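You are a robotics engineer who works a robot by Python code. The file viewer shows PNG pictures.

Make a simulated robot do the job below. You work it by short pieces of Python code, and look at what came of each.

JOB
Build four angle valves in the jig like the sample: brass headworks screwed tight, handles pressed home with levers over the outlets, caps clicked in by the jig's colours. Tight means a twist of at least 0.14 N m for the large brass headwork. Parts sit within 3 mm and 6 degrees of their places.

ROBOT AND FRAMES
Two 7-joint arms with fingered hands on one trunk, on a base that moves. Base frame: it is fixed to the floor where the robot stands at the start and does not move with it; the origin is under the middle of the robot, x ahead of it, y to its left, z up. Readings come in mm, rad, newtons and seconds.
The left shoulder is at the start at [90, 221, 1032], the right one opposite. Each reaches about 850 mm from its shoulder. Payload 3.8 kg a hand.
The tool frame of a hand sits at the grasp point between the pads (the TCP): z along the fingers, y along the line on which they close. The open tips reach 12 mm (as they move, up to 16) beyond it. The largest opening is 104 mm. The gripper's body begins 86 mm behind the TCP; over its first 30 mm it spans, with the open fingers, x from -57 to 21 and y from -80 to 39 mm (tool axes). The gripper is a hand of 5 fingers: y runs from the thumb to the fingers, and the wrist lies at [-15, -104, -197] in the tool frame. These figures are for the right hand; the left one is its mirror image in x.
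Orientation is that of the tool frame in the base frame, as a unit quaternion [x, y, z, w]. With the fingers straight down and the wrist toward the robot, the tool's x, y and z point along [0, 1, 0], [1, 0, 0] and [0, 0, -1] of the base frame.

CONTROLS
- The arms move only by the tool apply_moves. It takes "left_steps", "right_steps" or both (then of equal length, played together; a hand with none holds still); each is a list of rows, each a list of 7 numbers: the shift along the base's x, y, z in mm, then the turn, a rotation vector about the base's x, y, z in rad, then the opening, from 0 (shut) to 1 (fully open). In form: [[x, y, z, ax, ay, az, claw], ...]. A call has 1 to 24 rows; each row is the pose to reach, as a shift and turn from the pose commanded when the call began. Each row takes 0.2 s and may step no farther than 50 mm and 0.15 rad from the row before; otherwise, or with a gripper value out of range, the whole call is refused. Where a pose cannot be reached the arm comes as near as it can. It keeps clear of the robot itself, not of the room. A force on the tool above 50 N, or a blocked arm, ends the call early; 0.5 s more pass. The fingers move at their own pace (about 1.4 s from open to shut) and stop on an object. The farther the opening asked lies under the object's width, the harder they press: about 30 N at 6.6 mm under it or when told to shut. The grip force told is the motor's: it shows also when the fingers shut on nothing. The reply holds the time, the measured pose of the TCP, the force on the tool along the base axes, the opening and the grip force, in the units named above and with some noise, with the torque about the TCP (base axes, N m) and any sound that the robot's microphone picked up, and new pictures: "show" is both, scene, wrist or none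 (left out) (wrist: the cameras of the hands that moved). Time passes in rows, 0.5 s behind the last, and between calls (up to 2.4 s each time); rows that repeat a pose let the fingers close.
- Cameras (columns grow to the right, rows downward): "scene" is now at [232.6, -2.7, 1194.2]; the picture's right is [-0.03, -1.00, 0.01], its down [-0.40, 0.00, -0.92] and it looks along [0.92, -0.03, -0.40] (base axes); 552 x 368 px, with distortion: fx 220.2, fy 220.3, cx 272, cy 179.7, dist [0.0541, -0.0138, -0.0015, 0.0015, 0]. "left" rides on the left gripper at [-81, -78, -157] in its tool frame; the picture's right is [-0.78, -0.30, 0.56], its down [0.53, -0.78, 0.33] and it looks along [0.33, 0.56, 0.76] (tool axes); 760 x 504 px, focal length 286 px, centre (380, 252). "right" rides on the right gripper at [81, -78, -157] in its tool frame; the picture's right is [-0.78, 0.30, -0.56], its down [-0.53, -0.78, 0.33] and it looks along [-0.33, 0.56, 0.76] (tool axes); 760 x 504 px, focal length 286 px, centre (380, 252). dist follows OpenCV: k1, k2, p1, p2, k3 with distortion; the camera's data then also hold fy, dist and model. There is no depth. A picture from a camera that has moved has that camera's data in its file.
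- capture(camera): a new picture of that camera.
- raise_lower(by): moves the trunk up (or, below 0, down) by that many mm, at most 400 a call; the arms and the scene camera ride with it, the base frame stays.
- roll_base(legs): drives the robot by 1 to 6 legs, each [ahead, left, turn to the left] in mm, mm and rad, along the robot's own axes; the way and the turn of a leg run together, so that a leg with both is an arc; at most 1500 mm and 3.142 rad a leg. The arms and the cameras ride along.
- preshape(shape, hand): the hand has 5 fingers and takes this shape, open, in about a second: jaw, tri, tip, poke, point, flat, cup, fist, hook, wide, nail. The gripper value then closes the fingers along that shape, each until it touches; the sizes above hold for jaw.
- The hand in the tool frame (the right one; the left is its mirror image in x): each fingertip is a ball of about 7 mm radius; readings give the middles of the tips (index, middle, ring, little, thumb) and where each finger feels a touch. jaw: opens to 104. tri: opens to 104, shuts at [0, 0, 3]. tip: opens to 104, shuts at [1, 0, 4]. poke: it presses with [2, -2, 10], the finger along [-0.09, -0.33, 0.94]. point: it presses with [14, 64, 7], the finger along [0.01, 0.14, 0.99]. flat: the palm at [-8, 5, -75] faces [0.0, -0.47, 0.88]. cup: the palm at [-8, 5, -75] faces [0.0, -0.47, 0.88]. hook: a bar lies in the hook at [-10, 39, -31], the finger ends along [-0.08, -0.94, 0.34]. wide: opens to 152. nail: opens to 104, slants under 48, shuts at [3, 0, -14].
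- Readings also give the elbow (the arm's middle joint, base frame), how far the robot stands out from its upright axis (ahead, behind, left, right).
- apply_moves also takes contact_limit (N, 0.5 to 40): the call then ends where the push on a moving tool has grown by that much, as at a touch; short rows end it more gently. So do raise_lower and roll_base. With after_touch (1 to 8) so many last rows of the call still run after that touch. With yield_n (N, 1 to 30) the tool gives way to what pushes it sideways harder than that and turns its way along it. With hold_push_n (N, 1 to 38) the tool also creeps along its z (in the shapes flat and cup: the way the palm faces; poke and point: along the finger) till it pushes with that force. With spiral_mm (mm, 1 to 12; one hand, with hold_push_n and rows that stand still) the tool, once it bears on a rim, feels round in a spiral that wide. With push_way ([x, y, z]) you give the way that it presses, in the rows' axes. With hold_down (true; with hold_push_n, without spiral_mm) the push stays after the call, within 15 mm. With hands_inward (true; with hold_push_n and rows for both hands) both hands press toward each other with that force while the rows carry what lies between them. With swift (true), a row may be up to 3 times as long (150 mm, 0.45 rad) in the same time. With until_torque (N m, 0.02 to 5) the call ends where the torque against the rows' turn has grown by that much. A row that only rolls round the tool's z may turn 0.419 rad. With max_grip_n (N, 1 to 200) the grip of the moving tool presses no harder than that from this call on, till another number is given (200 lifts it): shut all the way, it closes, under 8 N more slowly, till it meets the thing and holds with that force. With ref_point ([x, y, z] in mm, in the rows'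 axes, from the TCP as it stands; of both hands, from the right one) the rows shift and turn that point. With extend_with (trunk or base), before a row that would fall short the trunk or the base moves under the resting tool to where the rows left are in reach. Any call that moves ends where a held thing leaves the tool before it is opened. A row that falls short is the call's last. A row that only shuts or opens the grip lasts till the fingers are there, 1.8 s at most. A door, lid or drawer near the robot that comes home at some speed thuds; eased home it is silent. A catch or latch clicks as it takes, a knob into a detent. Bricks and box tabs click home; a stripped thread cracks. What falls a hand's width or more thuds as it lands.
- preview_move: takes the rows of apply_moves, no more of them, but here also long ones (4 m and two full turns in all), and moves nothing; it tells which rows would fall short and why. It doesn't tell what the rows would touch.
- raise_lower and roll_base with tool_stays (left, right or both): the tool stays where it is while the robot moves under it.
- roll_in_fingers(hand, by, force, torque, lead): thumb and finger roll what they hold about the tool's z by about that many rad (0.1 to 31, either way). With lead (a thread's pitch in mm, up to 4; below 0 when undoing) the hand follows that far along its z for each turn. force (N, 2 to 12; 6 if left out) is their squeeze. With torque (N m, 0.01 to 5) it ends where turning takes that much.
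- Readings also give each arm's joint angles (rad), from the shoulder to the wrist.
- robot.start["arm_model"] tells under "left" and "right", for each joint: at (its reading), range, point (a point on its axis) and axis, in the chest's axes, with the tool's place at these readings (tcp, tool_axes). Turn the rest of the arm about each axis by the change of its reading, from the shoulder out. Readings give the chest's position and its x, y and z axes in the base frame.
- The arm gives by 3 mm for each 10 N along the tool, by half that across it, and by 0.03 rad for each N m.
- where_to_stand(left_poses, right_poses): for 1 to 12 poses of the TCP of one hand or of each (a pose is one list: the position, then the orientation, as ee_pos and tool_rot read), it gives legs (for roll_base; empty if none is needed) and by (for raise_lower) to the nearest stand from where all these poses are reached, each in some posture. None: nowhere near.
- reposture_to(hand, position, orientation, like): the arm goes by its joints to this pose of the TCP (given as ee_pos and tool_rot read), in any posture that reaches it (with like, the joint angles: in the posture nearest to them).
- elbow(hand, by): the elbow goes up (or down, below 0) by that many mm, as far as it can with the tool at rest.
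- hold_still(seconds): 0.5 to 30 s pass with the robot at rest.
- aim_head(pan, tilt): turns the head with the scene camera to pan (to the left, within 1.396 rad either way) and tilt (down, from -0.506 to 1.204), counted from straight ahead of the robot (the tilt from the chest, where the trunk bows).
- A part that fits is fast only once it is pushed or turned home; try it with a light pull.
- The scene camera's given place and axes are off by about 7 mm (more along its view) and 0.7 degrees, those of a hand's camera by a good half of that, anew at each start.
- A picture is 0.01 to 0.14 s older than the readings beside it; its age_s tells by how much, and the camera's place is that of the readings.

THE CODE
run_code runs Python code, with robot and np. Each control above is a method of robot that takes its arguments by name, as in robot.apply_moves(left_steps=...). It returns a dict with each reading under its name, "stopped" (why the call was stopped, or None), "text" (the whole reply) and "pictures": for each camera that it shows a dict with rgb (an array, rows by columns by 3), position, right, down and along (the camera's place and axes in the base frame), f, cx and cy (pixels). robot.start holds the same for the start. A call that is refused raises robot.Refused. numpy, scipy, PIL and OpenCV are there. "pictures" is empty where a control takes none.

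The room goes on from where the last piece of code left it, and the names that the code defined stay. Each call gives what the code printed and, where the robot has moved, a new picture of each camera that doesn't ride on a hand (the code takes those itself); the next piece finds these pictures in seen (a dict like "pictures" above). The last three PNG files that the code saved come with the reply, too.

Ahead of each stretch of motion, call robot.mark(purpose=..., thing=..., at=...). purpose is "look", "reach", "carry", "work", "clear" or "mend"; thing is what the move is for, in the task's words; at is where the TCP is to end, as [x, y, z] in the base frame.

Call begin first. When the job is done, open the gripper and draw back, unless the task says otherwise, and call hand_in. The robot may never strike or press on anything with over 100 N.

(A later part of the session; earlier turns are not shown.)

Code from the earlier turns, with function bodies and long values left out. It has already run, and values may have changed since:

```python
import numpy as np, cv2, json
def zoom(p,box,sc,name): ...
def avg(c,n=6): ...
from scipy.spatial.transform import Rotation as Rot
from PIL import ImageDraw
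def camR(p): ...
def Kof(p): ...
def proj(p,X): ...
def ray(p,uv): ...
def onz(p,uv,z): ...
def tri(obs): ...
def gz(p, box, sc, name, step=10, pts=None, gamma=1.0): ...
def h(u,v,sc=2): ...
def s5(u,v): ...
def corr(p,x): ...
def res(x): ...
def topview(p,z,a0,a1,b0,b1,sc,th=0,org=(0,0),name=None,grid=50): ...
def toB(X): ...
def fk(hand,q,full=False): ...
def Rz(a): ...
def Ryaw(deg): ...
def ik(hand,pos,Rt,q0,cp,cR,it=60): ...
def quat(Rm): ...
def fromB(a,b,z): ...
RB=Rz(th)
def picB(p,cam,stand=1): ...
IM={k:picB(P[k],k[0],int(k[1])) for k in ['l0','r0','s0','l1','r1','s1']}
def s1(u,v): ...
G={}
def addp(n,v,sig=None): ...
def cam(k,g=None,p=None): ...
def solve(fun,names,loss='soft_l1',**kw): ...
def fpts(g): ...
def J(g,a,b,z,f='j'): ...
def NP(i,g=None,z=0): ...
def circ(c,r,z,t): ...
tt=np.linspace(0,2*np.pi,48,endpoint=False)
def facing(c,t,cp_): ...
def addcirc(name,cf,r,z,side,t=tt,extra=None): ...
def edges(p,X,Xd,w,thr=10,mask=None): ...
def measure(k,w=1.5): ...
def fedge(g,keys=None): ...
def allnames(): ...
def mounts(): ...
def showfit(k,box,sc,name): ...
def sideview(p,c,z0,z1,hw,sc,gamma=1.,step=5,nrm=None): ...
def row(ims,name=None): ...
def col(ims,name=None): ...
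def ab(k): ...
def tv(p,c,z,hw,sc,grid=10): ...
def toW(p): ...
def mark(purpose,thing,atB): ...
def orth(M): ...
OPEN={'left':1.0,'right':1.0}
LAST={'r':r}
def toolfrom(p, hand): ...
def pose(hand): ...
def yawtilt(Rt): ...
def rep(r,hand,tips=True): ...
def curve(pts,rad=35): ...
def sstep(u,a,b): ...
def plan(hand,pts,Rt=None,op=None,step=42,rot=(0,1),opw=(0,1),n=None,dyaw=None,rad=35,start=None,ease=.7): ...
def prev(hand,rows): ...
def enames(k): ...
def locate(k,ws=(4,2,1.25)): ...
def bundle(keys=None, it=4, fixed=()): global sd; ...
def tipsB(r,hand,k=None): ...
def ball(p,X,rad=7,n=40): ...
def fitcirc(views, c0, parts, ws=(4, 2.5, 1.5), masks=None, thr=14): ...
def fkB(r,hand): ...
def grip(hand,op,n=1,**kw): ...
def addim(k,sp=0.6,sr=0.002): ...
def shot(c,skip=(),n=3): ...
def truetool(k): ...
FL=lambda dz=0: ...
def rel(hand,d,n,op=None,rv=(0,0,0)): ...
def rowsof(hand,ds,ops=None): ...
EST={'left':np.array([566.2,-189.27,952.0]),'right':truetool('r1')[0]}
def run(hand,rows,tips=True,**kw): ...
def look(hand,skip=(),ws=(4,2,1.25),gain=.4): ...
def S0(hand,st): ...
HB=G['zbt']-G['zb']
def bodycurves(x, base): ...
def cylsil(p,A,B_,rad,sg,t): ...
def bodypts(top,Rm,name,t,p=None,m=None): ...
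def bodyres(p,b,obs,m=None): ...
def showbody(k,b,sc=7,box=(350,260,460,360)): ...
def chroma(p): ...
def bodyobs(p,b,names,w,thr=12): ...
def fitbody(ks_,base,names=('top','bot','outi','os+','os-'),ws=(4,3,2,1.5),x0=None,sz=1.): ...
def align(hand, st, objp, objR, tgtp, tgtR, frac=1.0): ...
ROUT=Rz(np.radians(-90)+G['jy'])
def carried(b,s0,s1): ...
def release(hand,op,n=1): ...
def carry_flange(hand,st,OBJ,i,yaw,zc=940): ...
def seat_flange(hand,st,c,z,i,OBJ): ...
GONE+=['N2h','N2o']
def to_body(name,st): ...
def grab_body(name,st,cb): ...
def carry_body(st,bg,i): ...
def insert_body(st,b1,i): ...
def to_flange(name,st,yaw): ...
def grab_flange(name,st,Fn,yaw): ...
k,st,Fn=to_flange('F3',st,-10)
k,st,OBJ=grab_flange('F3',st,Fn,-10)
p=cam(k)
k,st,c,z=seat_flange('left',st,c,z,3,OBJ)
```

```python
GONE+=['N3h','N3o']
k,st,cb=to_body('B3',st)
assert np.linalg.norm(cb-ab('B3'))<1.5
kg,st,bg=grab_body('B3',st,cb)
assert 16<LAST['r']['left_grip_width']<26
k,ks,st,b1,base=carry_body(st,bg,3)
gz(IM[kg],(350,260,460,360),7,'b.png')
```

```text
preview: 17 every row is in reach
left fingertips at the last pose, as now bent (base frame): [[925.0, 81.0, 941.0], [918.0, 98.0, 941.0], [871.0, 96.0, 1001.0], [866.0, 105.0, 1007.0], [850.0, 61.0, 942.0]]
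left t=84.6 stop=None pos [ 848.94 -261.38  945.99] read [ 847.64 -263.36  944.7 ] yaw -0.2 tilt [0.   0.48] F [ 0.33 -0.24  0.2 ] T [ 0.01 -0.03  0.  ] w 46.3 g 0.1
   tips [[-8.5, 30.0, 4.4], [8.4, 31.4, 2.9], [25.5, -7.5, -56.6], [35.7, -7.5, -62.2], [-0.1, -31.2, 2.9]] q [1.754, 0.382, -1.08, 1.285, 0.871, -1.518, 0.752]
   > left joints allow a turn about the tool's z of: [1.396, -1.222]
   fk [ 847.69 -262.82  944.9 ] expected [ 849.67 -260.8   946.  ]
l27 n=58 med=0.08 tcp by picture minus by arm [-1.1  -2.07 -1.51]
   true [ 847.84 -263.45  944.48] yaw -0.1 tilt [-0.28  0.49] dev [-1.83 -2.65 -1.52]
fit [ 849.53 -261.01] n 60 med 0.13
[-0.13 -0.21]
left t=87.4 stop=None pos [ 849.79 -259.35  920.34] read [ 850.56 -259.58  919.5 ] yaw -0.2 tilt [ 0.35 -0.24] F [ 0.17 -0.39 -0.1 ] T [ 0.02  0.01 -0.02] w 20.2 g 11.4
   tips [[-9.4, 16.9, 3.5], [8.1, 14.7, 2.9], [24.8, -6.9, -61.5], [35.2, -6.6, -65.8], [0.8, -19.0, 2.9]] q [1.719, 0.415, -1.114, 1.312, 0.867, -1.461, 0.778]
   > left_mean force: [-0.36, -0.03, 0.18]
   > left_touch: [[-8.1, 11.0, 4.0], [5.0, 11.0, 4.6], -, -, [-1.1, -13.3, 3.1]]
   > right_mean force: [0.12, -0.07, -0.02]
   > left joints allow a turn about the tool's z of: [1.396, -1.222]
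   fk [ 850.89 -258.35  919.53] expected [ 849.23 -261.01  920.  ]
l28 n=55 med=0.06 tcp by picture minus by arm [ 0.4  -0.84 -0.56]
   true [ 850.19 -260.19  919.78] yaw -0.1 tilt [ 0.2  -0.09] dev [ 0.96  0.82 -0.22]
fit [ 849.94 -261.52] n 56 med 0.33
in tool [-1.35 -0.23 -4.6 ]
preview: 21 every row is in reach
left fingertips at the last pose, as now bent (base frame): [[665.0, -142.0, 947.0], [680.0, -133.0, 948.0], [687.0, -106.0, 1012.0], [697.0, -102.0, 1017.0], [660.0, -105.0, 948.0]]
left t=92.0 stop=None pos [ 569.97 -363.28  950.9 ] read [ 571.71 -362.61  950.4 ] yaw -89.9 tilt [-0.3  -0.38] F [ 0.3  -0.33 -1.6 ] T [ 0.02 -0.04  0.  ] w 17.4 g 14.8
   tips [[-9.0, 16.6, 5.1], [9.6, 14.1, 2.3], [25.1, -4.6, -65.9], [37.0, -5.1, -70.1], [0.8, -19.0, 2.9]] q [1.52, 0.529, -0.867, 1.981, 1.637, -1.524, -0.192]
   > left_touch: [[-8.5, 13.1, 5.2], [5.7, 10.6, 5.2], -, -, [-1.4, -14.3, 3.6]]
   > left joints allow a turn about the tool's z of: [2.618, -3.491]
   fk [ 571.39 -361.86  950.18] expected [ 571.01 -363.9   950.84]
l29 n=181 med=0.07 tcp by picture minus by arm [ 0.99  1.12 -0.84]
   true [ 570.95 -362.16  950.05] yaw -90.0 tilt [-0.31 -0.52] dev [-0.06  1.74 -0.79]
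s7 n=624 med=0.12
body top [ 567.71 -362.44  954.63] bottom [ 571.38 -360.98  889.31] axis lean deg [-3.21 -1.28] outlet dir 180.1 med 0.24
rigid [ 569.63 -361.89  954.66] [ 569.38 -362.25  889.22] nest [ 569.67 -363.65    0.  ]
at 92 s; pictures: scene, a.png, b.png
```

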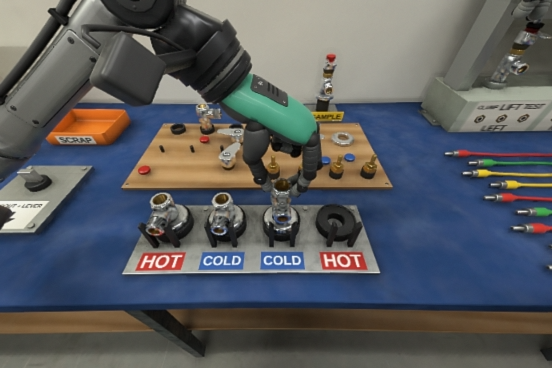

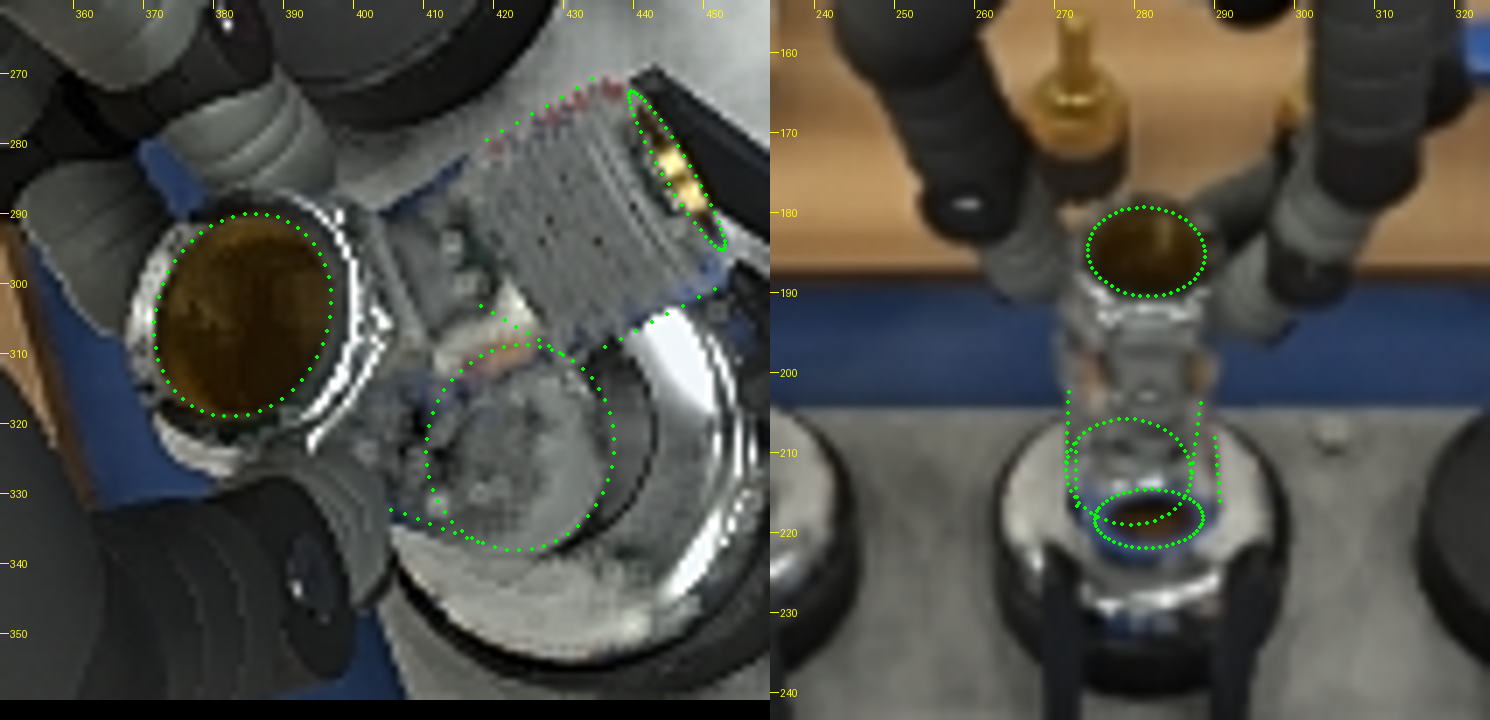

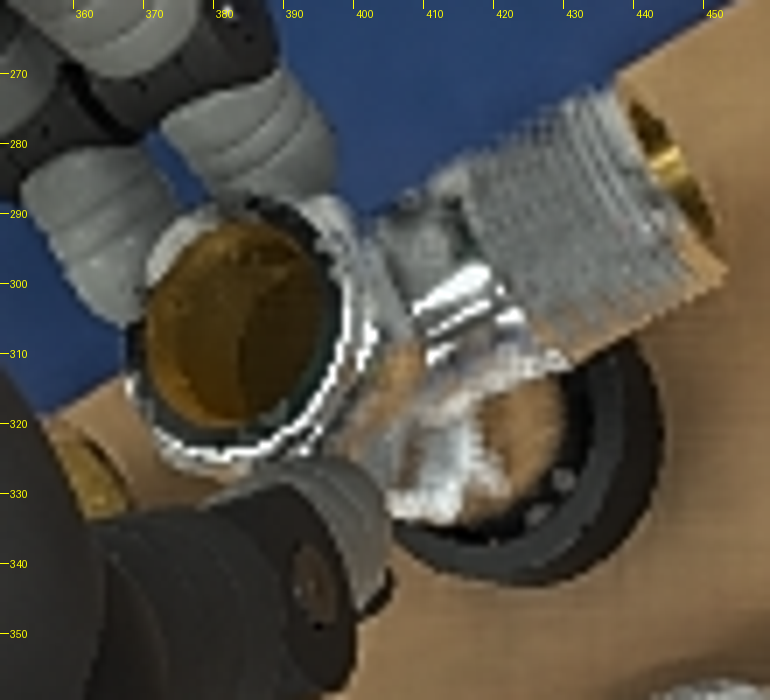

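```python
def insert_body(st,b1,i,frac=.6):
    bot=b1[0]-HB*b1[1][:,2]
    rv=Rot.from_matrix(ROUT@b1[1].T).as_rotvec()*[frac,frac,.9]; D=Rot.from_rotvec(rv).as_matrix()
    d=np.r_[NP(i)[:2],G['zj']]-D@(bot-st[0])-EST['left']; print(d,np.degrees(rv))
    zs=[-1.5,-4,-9,-14,-19,-24,-27.5,d[2],d[2]-3]
    ds=[[*(d[:2]*min(1,(j+1)/2)),z,*(rv*min(1,(j+1)/2))] for j,z in enumerate(zs)]
    mark('carry','valve body',EST['left']+d); r=run('left',rowsof('left',ds),contact_limit=4)
    st0=st; k,st=look('left',skip=('N%d'%i,)); ks=shot('scene',skip=('N%d'%i,)); locate(ks)
    b2=fitbody([k,ks],carried(b1,st0,st),names=('top','outi','os+','os-'),ws=(2,1.5)); print('nest',NP(i))
    u=proj(cam(ks),b2[0]-[0,0,30])[0].astype(int)
    row([showbody(k,b2),showbody(ks,b2,8,(u[0]-45,u[1]-45,u[0]+45,u[1]+45))],'a.png')
    return k,st,b2
k,st,b2=insert_body(st,b1,3)
print(robot.preview_move(left_steps=plan('left',[np.r_[ab('F4'),960],np.r_[ab('F4'),871]],-30,start=S0('left',st),n=6))['text'])
```

```text
[  0.31  -1.17 -30.61] [-0.76  1.93 -0.32]
left t=94.7 stop=stopped in row 9 (left hand): the force on the tool changed by as much as was asked; the commanded pose now lies on the row's line, as far along as the tool got pos [ 571.44 -364.19  920.24] read [ 573.08 -363.48  920.6 ] yaw -90.1 tilt [-2.22 -1.04] F [ 0.43 -0.82 -1.1 ] T [ 0.   -0.02  0.07] w 17.8 g 15.0
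   tips [[-8.0, 16.3, 4.4], [7.2, 13.6, 2.6], [25.1, -4.6, -65.9], [37.0, -5.1, -70.1], [0.8, -19.0, 2.9]] q [1.449, 0.546, -0.887, 1.984, 1.613, -1.484, -0.227]
   > left_touch: [[-7.2, 13.6, 3.5], [5.1, 10.7, 5.0], -, -, [-1.0, -13.7, 2.8]]
   > left joints allow a turn about the tool's z of: [2.618, -3.491]
   > stopped in row 9 (left hand): the force on the tool changed by as much as was asked; the commanded pose now lies on the row's line, as far along as the tool got
   fk [ 573.13 -363.25  920.33] expected [ 571.29 -364.02  920.25]
l30 n=151 med=0.06 tcp by picture minus by arm [ 0.65  0.55 -0.18]
   true [ 572.09 -363.64  920.06] yaw -90.1 tilt [-2.13 -1.19] dev [ 0.8   0.38 -0.19]
s8 n=581 med=0.12
body top [ 569.16 -363.33  924.75] bottom [ 567.33 -364.01  859.34] axis lean deg [1.6 0.6] outlet dir 177.6 med 0.22
nest [ 569.67 -363.65    0.  ]
every row is in reach
left fingertips at the last pose, as now bent (base frame): [[958.0, -189.0, 866.0], [957.0, -172.0, 867.0], [942.0, -153.0, 936.0], [942.0, -140.0, 940.0], [923.0, -175.0, 867.0]]
at 95 s; pictures: scene, a.png
```

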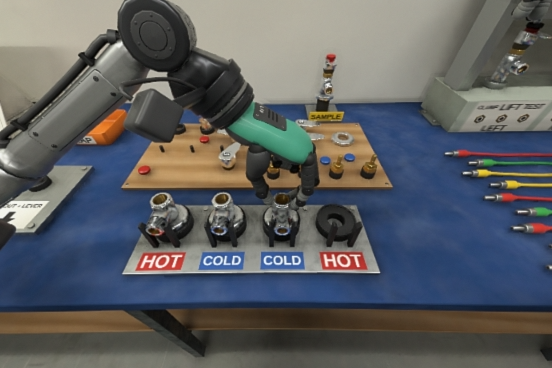

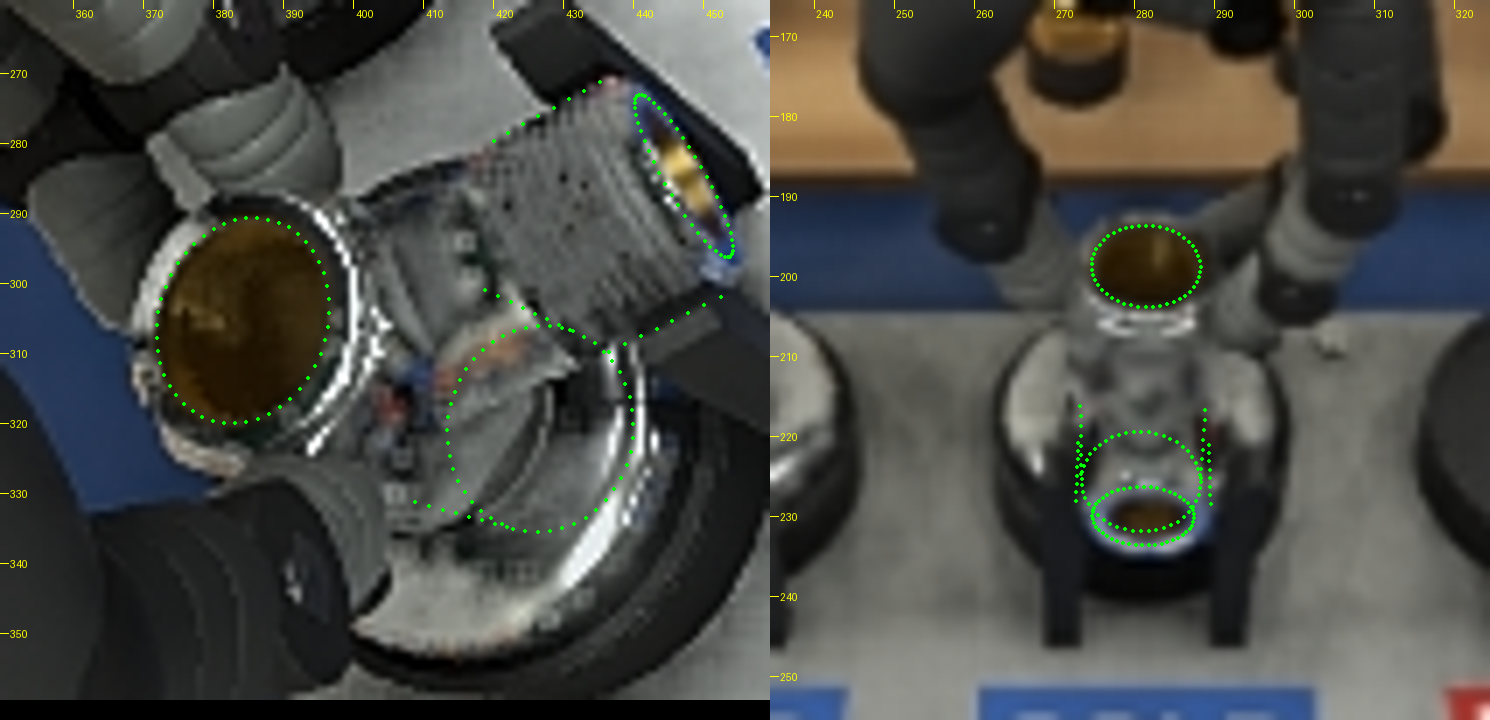

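```python
k,st,Fn=to_flange('F4',st,-25)
```

```text
preview: 17 every row is in reach
left fingertips at the last pose, as now bent (base frame): [[959.0, -188.0, 892.0], [956.0, -170.0, 893.0], [940.0, -153.0, 962.0], [939.0, -141.0, 966.0], [923.0, -177.0, 893.0]]
left t=96.4 stop=None pos [ 571.64 -363.07  920.19] read [ 573.71 -363.52  919.3 ] yaw -90.2 tilt [-2.08 -1.09] F [ 0.3   0.74 -0.3 ] T [ 0.02  0.01 -0.01] w 44.0 g 0.1
   > left_mean force: [0.16, -0.23, 0.08]
   > right_mean force: [0.05, -0.13, -0.09]
   > left joints allow a turn about the tool's z of: [2.618, -3.491]
   fk [ 571.93 -363.4   919.54] expected [ 571.61 -363.87  920.18]
left t=100.2 stop=None pos [ 807.66 -515.24  896.3 ] read [ 807.63 -515.43  897.3 ] yaw -25.2 tilt [-0.15  0.24] F [ 0.22  1.1  -0.9 ] T [-0.03  0.02  0.04] w 69.2 g 0.0
   tips [[-9.5, 41.0, 4.1], [8.0, 41.1, 3.0], [24.7, -6.9, -55.9], [35.7, -7.9, -62.3], [0.6, -42.7, 3.5]] q [1.925, -0.15, -1.466, 0.845, 1.196, -1.15, 0.627]
   > left joints allow a turn about the tool's z of: [0.698, -0.524]
   fk [ 807.81 -515.13  897.28] expected [ 806.19 -516.72  897.  ]
l31 n=111 med=0.11 tcp by picture minus by arm [-0.02  0.06  1.08]
   true [ 807.64 -515.18  897.38] yaw -25.1 tilt [-0.14  0.2 ] dev [1.45 1.55 0.38]
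fit [ 805.77 -516.6 ] n 67 med 0.63
[-0.42  0.13]
at 100 s; pictures: scene, a.png
```

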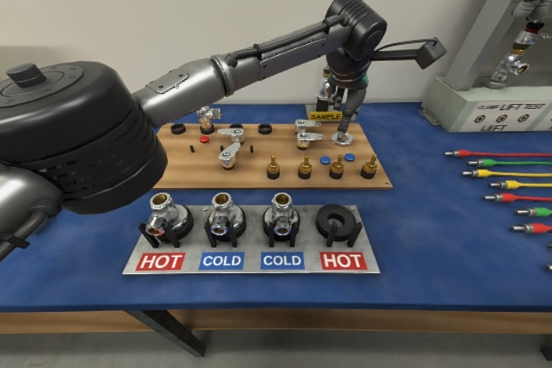

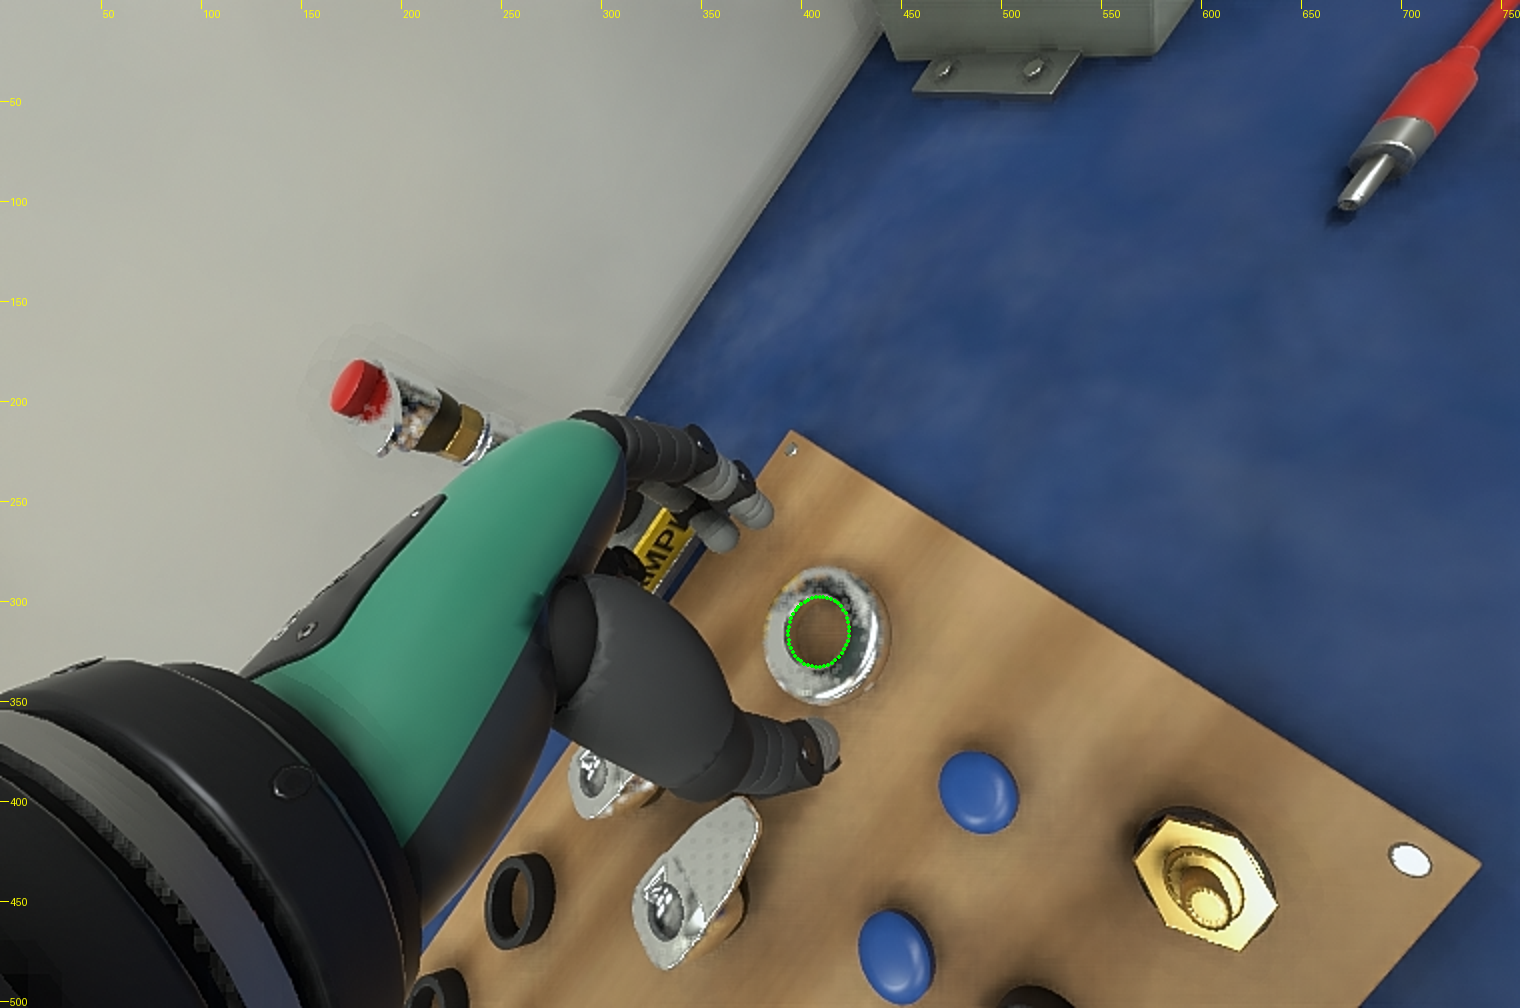

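```python
print(RB.T@np.array(LAST['r']['left_elbow']))
k,st,OBJ=grab_flange('F4',st,Fn,-25)
assert 41<LAST['r']['left_grip_width']<48
k,st,c,z=carry_flange('left',st,OBJ,4,-78,zc=955)
p=cam(k); gz(p,(280,200,520,420),4,'a.png',pts=proj(p,circ(c,G['rfh'],G['zfh']+z-G['zb'],tt)))
```

```text
[ 520.17 -196.17 1057.3 ]
left t=102.7 stop=None pos [ 806.59 -517.86  870.08] read [ 807.48 -517.96  868.8 ] yaw -25.2 tilt [-0.11  0.11] F [ 1.32 -0.21  1.2 ] T [0.   0.01 0.  ] w 48.6 g 8.1
   tips [[-9.1, 29.0, 3.6], [8.4, 28.3, 3.2], [24.7, -6.9, -55.9], [35.7, -7.9, -62.3], [-0.7, -36.2, 3.1]] q [1.878, -0.15, -1.485, 0.853, 1.159, -1.115, 0.649]
   > left_mean force: [0.11, 0.27, 1.16]
   > left_touch: [-, [9.7, 23.7, 7.5], -, -, [0.7, -30.7, 3.5]]
   > right_mean force: [-0.18, -0.03, 0.19]
   > left joints allow a turn about the tool's z of: [0.698, -0.524]
   fk [ 807.86 -517.19  870.25] expected [ 806.5  -516.93  871.3 ]
l32 n=86 med=0.10 tcp by picture minus by arm [ 0.34 -0.09 -0.5 ]
   true [ 806.93 -517.96  869.58] yaw -25.1 tilt [-0.13  0.23] dev [ 0.43 -1.02 -1.72]
fit [ 805.25 -516.37] n 72 med 0.50
[ 0.69 -2.15 10.71]
Traceback (most recent call last):
  File "code48", line 4, in <module>
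    assert 41<LAST['r']['left_grip_width']<48
           ^^^^^^^^^^^^^^^^^^^^^^^^^^^^^^^^^^
AssertionError
at 103 s; pictures: scene, b.png
```

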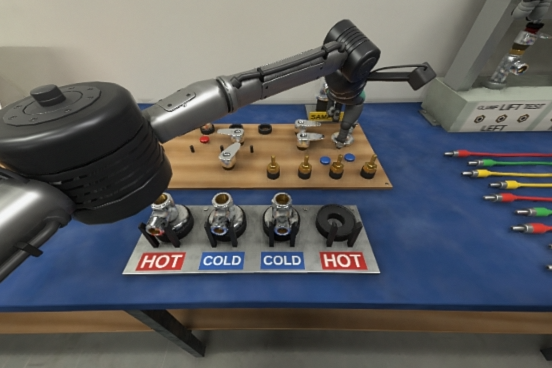

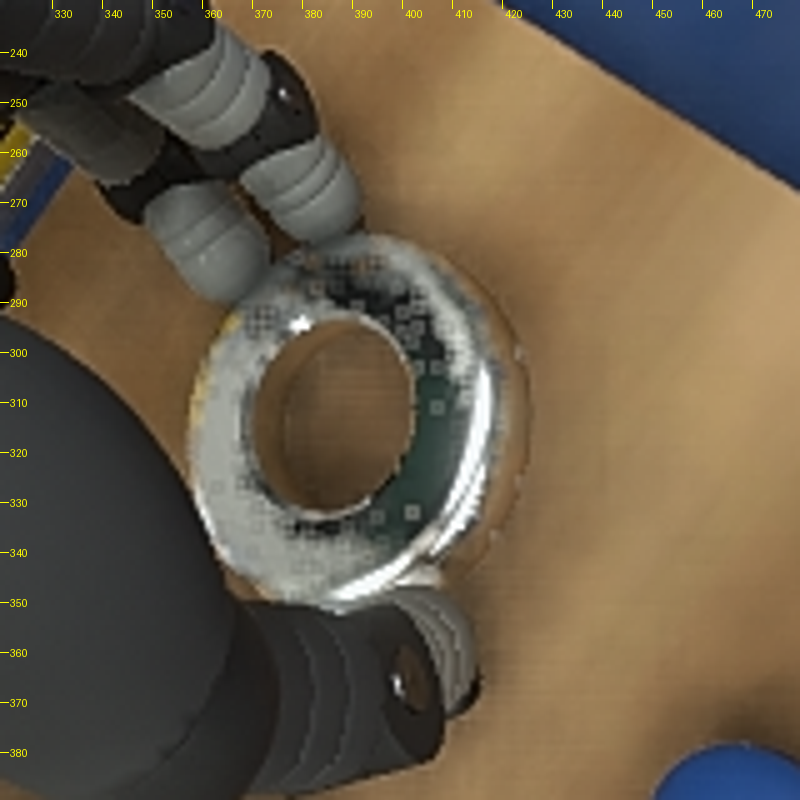

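```python
OBJ=np.array([0.7,-1.5,11.0])
k,st,c,z=carry_flange('left',st,OBJ,4,-78,zc=955)
p=cam(k); gz(p,(280,200,520,420),4,'a.png',pts=proj(p,circ(c,G['rfh'],G['zfh']+z-G['zb'],tt)))
```

```text
preview: 14 every row is in reach
left fingertips at the last pose, as now bent (base frame): [[705.0, -235.0, 890.0], [719.0, -225.0, 890.0], [713.0, -186.0, 949.0], [722.0, -179.0, 956.0], [677.0, -177.0, 891.0]]
left t=106.0 stop=None pos [ 567.65 -451.08  894.33] read [ 568.55 -450.36  894.5 ] yaw -77.9 tilt [-0.26 -0.54] F [ 0.15  0.37 -0.1 ] T [0.03 0.01 0.02] w 43.5 g 10.1
   tips [[-9.6, 26.1, 3.9], [9.2, 29.8, 4.6], [24.4, -3.5, -66.1], [36.6, -5.6, -71.2], [0.9, -31.8, 2.4]] q [1.789, 0.447, -1.342, 1.955, 1.492, -1.131, 0.169]
   > left_touch: [[-7.5, 23.2, 3.7], [8.7, 24.2, 3.8], -, -, [1.2, -27.4, 3.5]]
   > left joints allow a turn about the tool's z of: [2.967, -3.142]
   fk [ 568.81 -450.63  894.91] expected [ 569.03 -451.14  894.71]
l33 n=84 med=0.08 tcp by picture minus by arm [ 0.41 -0.03  1.46]
   true [ 568.06 -451.11  895.79] yaw -77.9 tilt [-0.25 -0.62] dev [-0.97  0.03  1.08]
fit [ 569.77 -449.57] n 70 med 0.33
off [ 0.37 -0.04] z 884.767375302127
at 106 s; pictures: scene, a.png
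```

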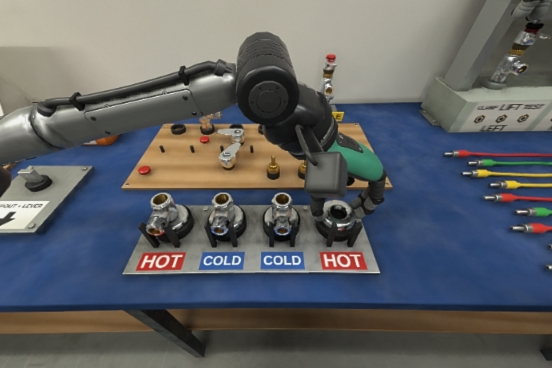

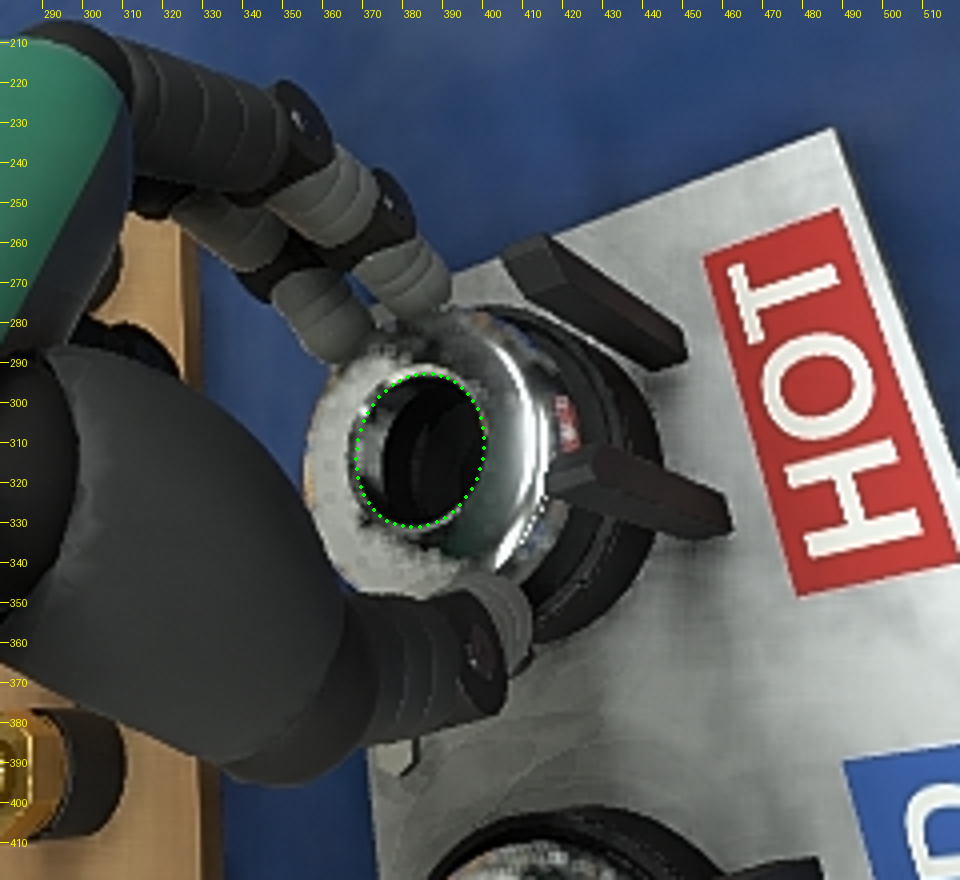

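```python
k,st,c,z=seat_flange('left',st,c,z,4,OBJ)
```

```text
left t=107.4 stop=stopped in row 3 (left hand): the force on the tool changed by as much as was asked; the commanded pose now lies on the row's line, as far along as the tool got pos [ 567.84 -452.13  887.37] read [ 568.94 -451.27  886.3 ] yaw -77.9 tilt [-0.24 -0.73] F [-0.71 -1.22  1.3 ] T [-0.05 -0.04  0.  ] w 43.1 g 9.4
   tips [[-9.6, 26.1, 3.9], [7.8, 28.5, 3.2], [24.4, -3.5, -66.1], [36.6, -5.6, -71.2], [0.9, -31.8, 2.4]] q [1.775, 0.449, -1.351, 1.958, 1.475, -1.121, 0.169]
   > left_touch: [[-7.9, 22.9, 4.6], [8.0, 23.2, 5.4], -, -, [1.1, -26.7, 3.5]]
   > left joints allow a turn about the tool's z of: [2.967, -3.142]
   > stopped in row 3 (left hand): the force on the tool changed by as much as was asked; the commanded pose now lies on the row's line, as far along as the tool got
   fk [ 569.34 -450.83  887.22] expected [ 567.69 -451.07  887.25]
l34 n=84 med=0.10 tcp by picture minus by arm [0.35 0.48 0.57]
   true [ 568.19 -451.65  887.94] yaw -77.9 tilt [-0.22 -0.78] dev [ 0.5  -0.58  0.69]
fit [ 569.82 -449.86] n 74 med 0.36
off [ 0.42 -0.33] z 876.915273211954
left t=109.3 stop=None pos [ 567.48 -451.55  889.95] read [ 569.92 -450.7   888.8 ] yaw -77.9 tilt [-0.29 -0.61] F [ 0.61 -0.35 -0.7 ] T [-0.    0.04  0.03] w 63.5 g 0.1
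   tips [[-9.2, 38.2, 4.9], [8.8, 38.3, 3.8], [25.0, -7.1, -56.5], [37.0, -8.4, -63.2], [0.2, -38.7, 3.2]] q [1.778, 0.449, -1.347, 1.96, 1.48, -1.126, 0.171]
   > left joints allow a turn about the tool's z of: [2.967, -3.142]
   fk [ 568.31 -450.55  889.31] expected [ 567.89 -451.3   889.03]
l35 n=86 med=0.10 tcp by picture minus by arm [ 0.32  0.36 -0.85]
   true [ 567.8  -451.19  889.1 ] yaw -77.9 tilt [-0.36 -0.58] dev [-0.1   0.11  0.08]
fit [ 570.59 -449.83] n 59 med 0.36
released, off [ 1.19 -0.3 ]
at 109 s; pictures: scene, a.png
```

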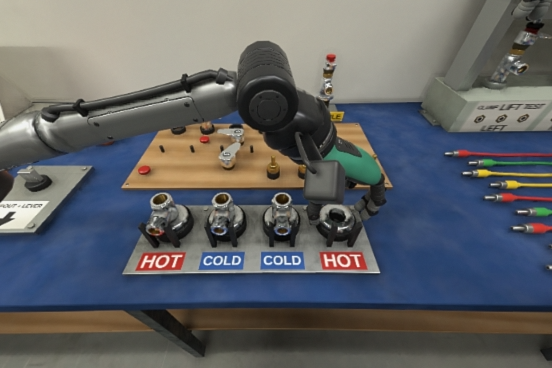

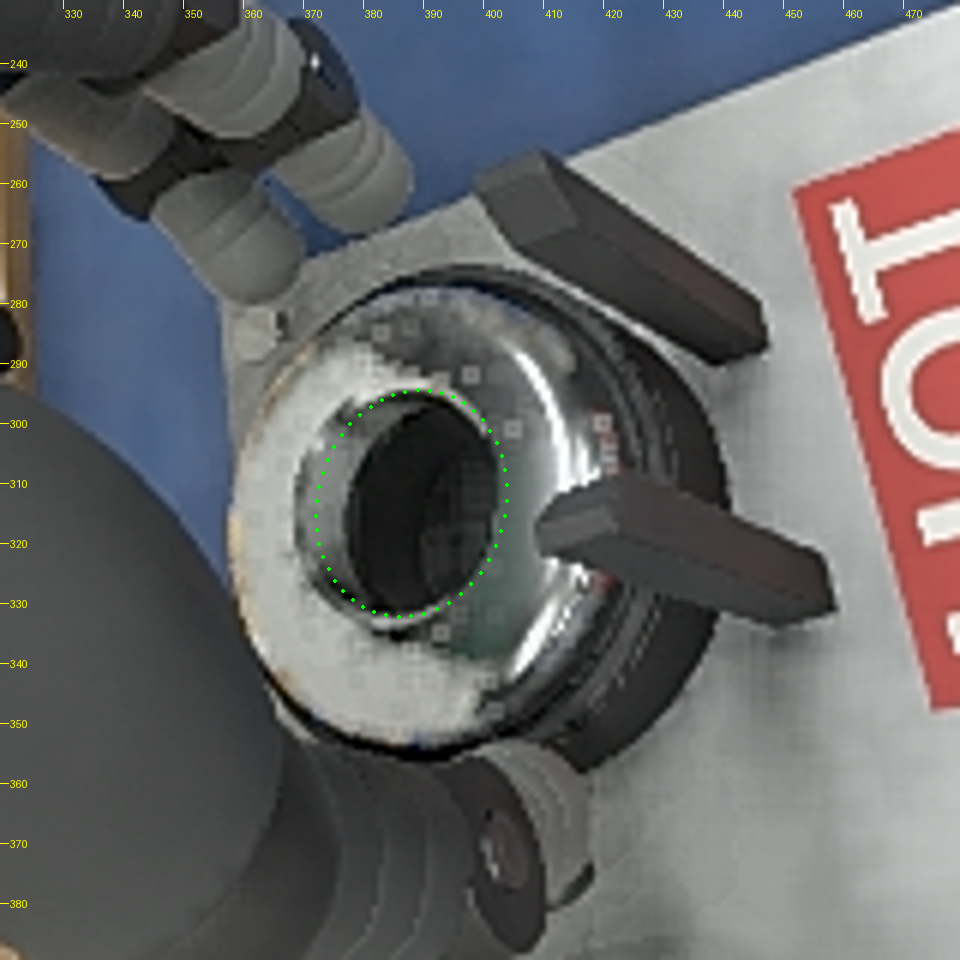

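```python
GONE+=['N4h','N4o']
kr=shot('right',skip=('N','L3','L2','P','H1','H2','F','B','C1','C2')); locate(kr)
ks=shot('scene'); locate(ks)
dz=G['zh']-G['zb']
cr=fitcirc([cam(kr)],NP(4)[:2],FL(dz),ws=(2,1.5)); print(cr-NP(4)[:2])
row([tv(cam(kr),NP(4),G['zfh']+dz,40,8),tv(cam(k),NP(4),G['zfh']+dz,40,8)],'a.png')
gz(IM[kr],(40,250,200,370),8,'b.png',gamma=.7)
```

```text
r2 n=171 med=0.06 tcp by picture minus by arm [ 0.39  0.55 -0.14]
s9 n=403 med=0.12
fit [ 568.98 -449.45] n 31 med 0.26
[-0.42  0.08]
at 109 s; pictures: a.png, b.png
```

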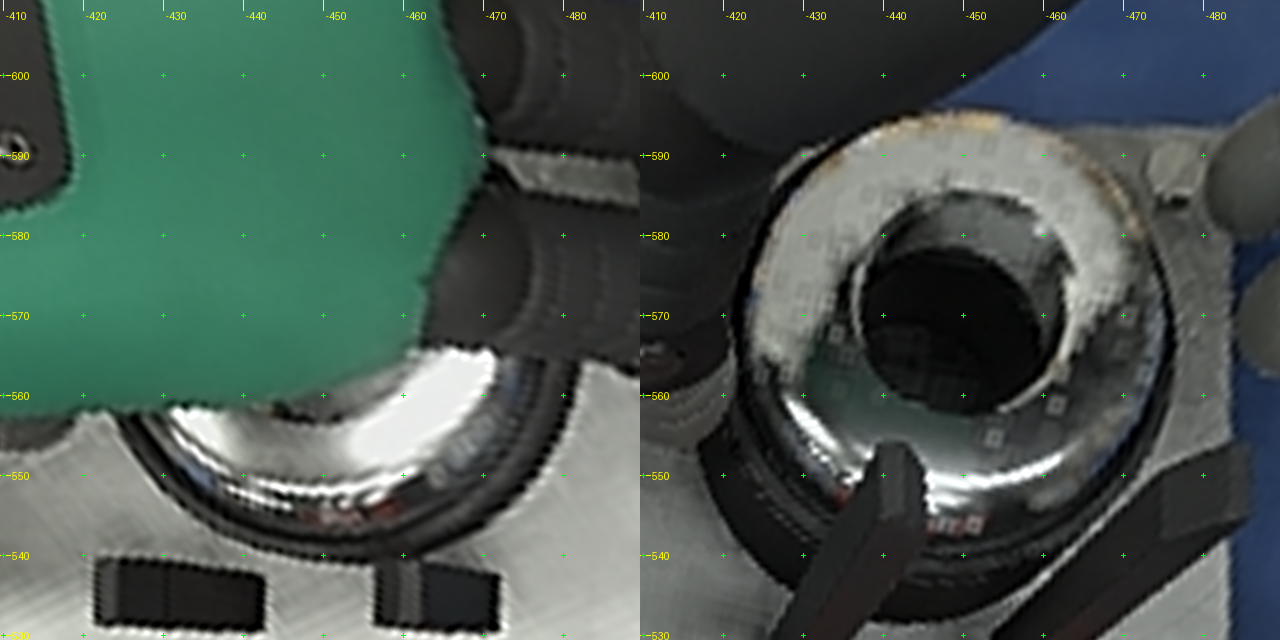

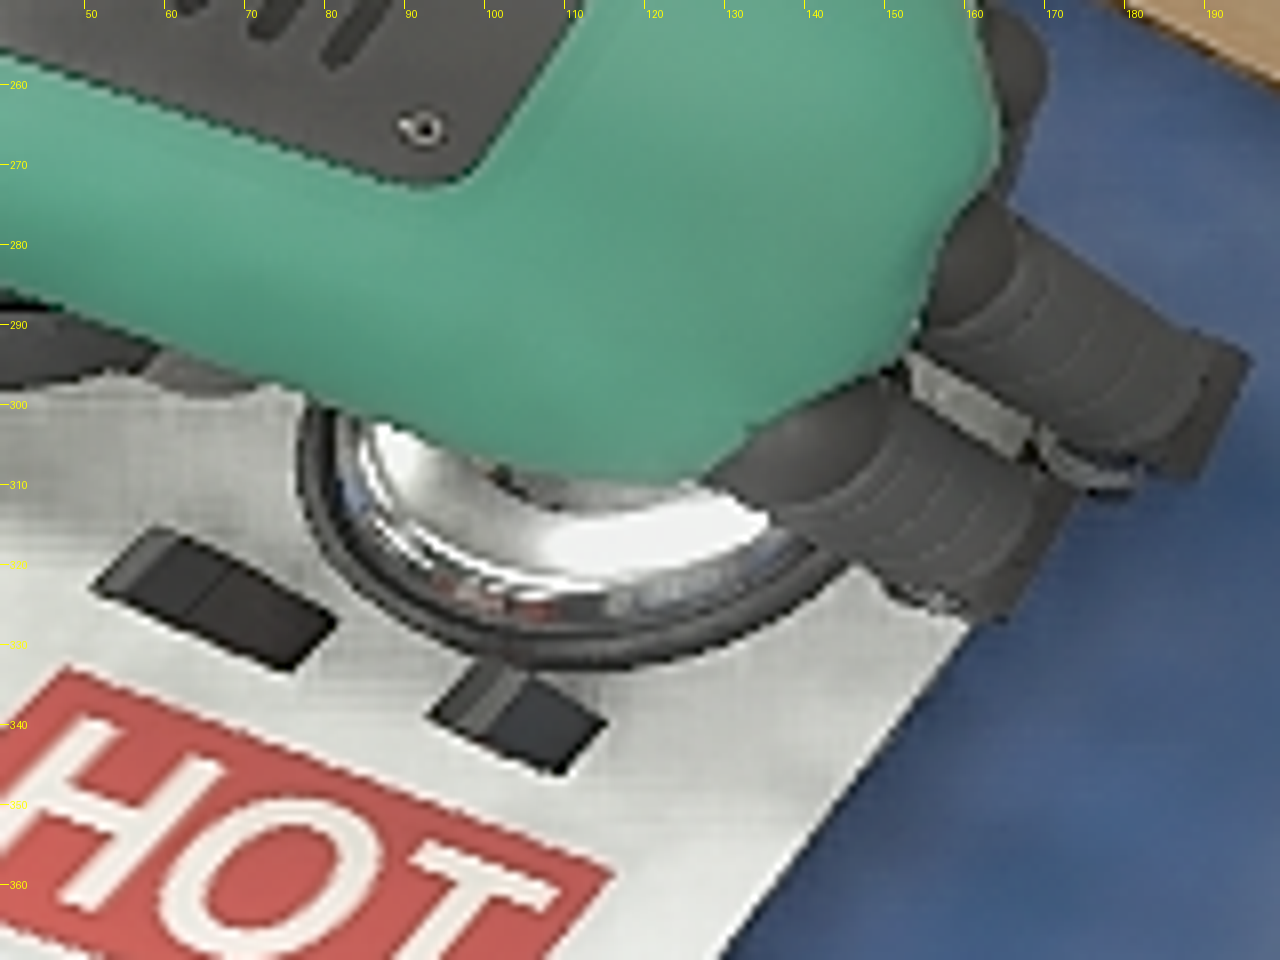

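```python
k,st,cb=to_body('B2',st)
kr=shot('right',skip=('F',)); locate(kr)
ks=shot('scene'); locate(ks)
cr=fitcirc([cam(kr)],NP(4)[:2],FL(dz),ws=(2,1.5)); print(cr-NP(4)[:2])
cs=fitcirc([cam(ks)],NP(4)[:2],FL(dz),ws=(2,1.5)); print(cs-NP(4)[:2])
row([tv(cam(kr),NP(4),G['zh']+3,40,8),tv(cam(ks),NP(4),G['zh']+3,40,8)],'a.png')
gz(IM[ks],(130,180,380,260),6,'b.png',gamma=.7)
```

```text
preview: 17 every row is in reach
left fingertips at the last pose, as now bent (base frame): [[899.0, 148.0, 941.0], [892.0, 165.0, 941.0], [844.0, 162.0, 1002.0], [839.0, 173.0, 1009.0], [824.0, 127.0, 943.0]]
left t=113.2 stop=None pos [ 848.93 -190.42  944.36] read [ 850.23 -189.07  944.  ] yaw -0.0 tilt [-0.35  0.24] F [-0.59  0.13 -0.8 ] T [0.01 0.04 0.01] w 46.3 g 0.1
   tips [[-8.6, 30.0, 3.4], [8.6, 31.2, 4.2], [25.1, -6.8, -55.1], [38.2, -7.5, -61.4], [0.2, -30.4, 3.0]] q [1.946, 0.614, -1.391, 1.34, 1.159, -1.34, 0.742]
   > left joints allow a turn about the tool's z of: [1.396, -1.396]
   fk [ 850.37 -188.37  944.09] expected [ 849.97 -188.92  946.  ]
l36 n=79 med=0.07 tcp by picture minus by arm [ 1.   -0.14  0.11]
   true [ 849.93 -190.56  944.47] yaw -0.0 tilt [-0.62  0.37] dev [-0.04 -1.64 -1.53]
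fit [ 850.11 -188.95] n 60 med 0.10
[ 0.14 -0.04]
r3 n=270 med=0.09 tcp by picture minus by arm [ 0.54  0.49 -0.45]
s10 n=494 med=0.12
fit [ 569.08 -451.16] n 73 med 0.33
[-0.32 -1.63]
fit [ 571.26 -449.77] n 86 med 0.30
[ 1.86 -0.25]
at 113 s; pictures: scene, a.png, b.png
```

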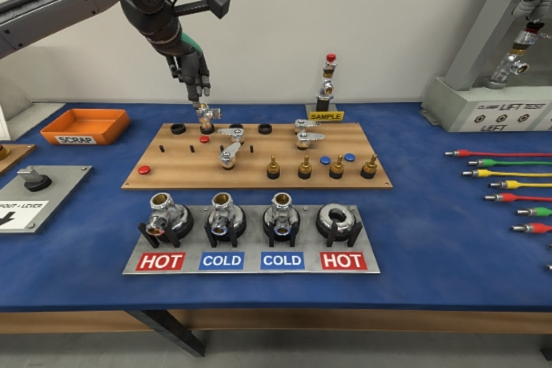

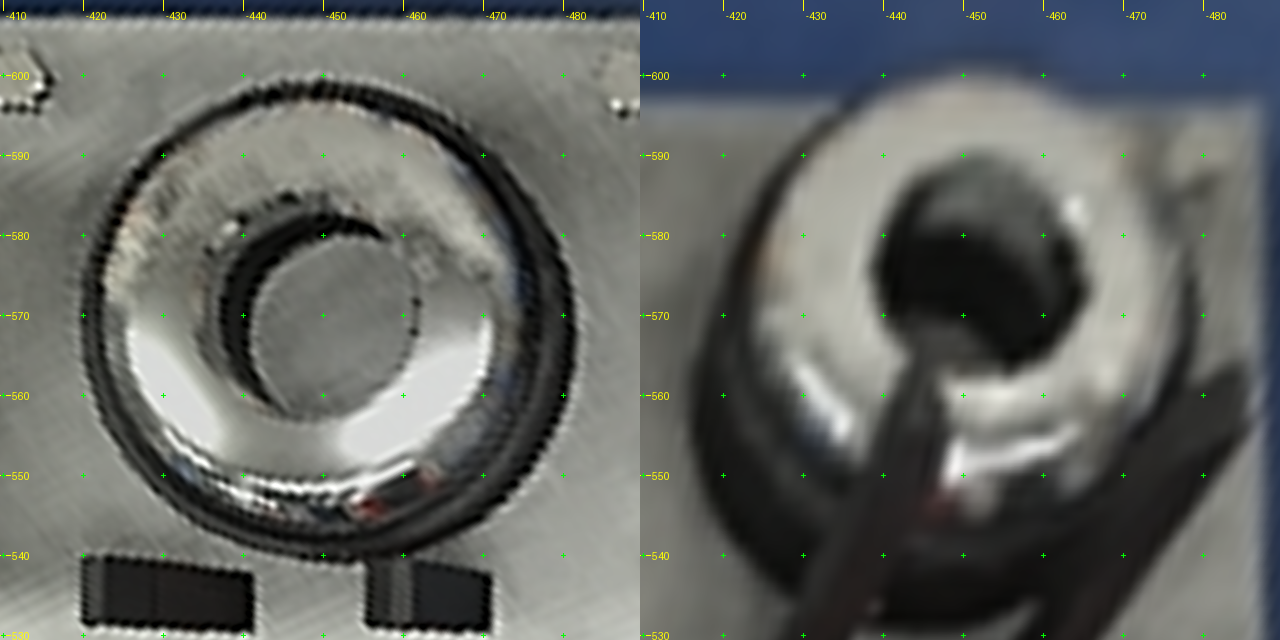

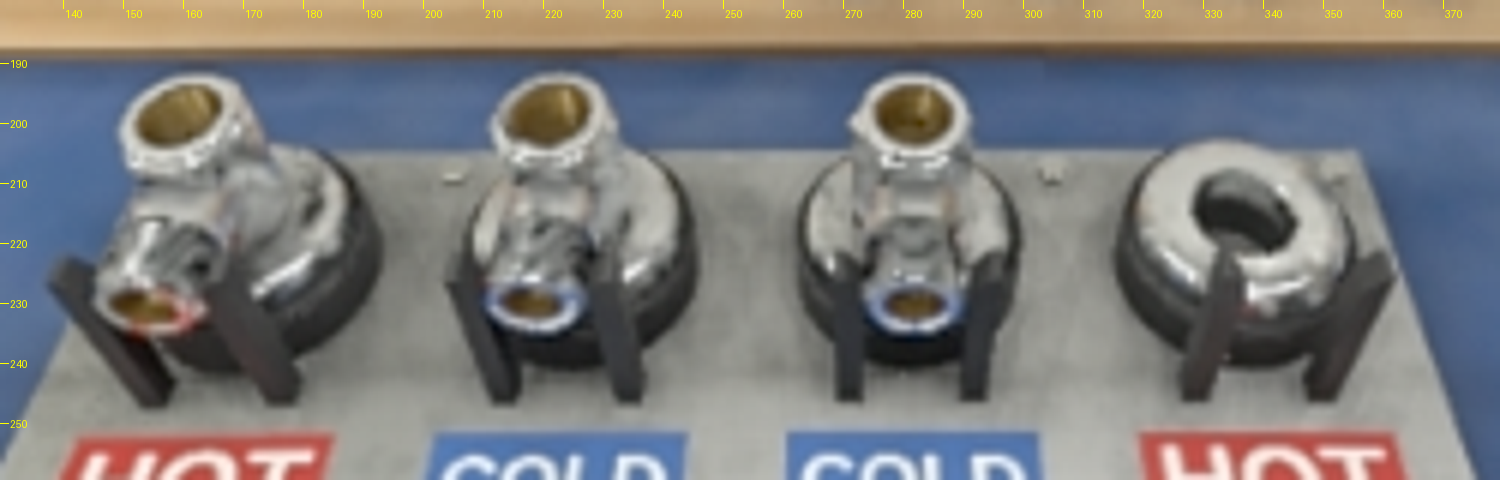

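```python
def tvc(k,i,z,gam=.7):
    p=dict(cam(k)); p['rgb']=(255*(p['rgb']/255.)**gam).astype(np.uint8); c=NP(i); im=tv(p,c,z,36,10,grid=0); d=ImageDraw.Draw(im)
    for rr in (G['ro'],):
        for t in tt: x=360+rr*10*np.cos(t);y=360+rr*10*np.sin(t); d.ellipse([x-1,y-1,x+1,y+1],fill=(0,255,0))
    return im
col([row([tvc('l8',1,G['zo']),tvc('l17',2,G['zo'])]),row([tvc('l26',3,G['zo']),tvc('l35',4,G['zo'])])],'a.png')
```

```text
at 113 s; pictures: a.png
```

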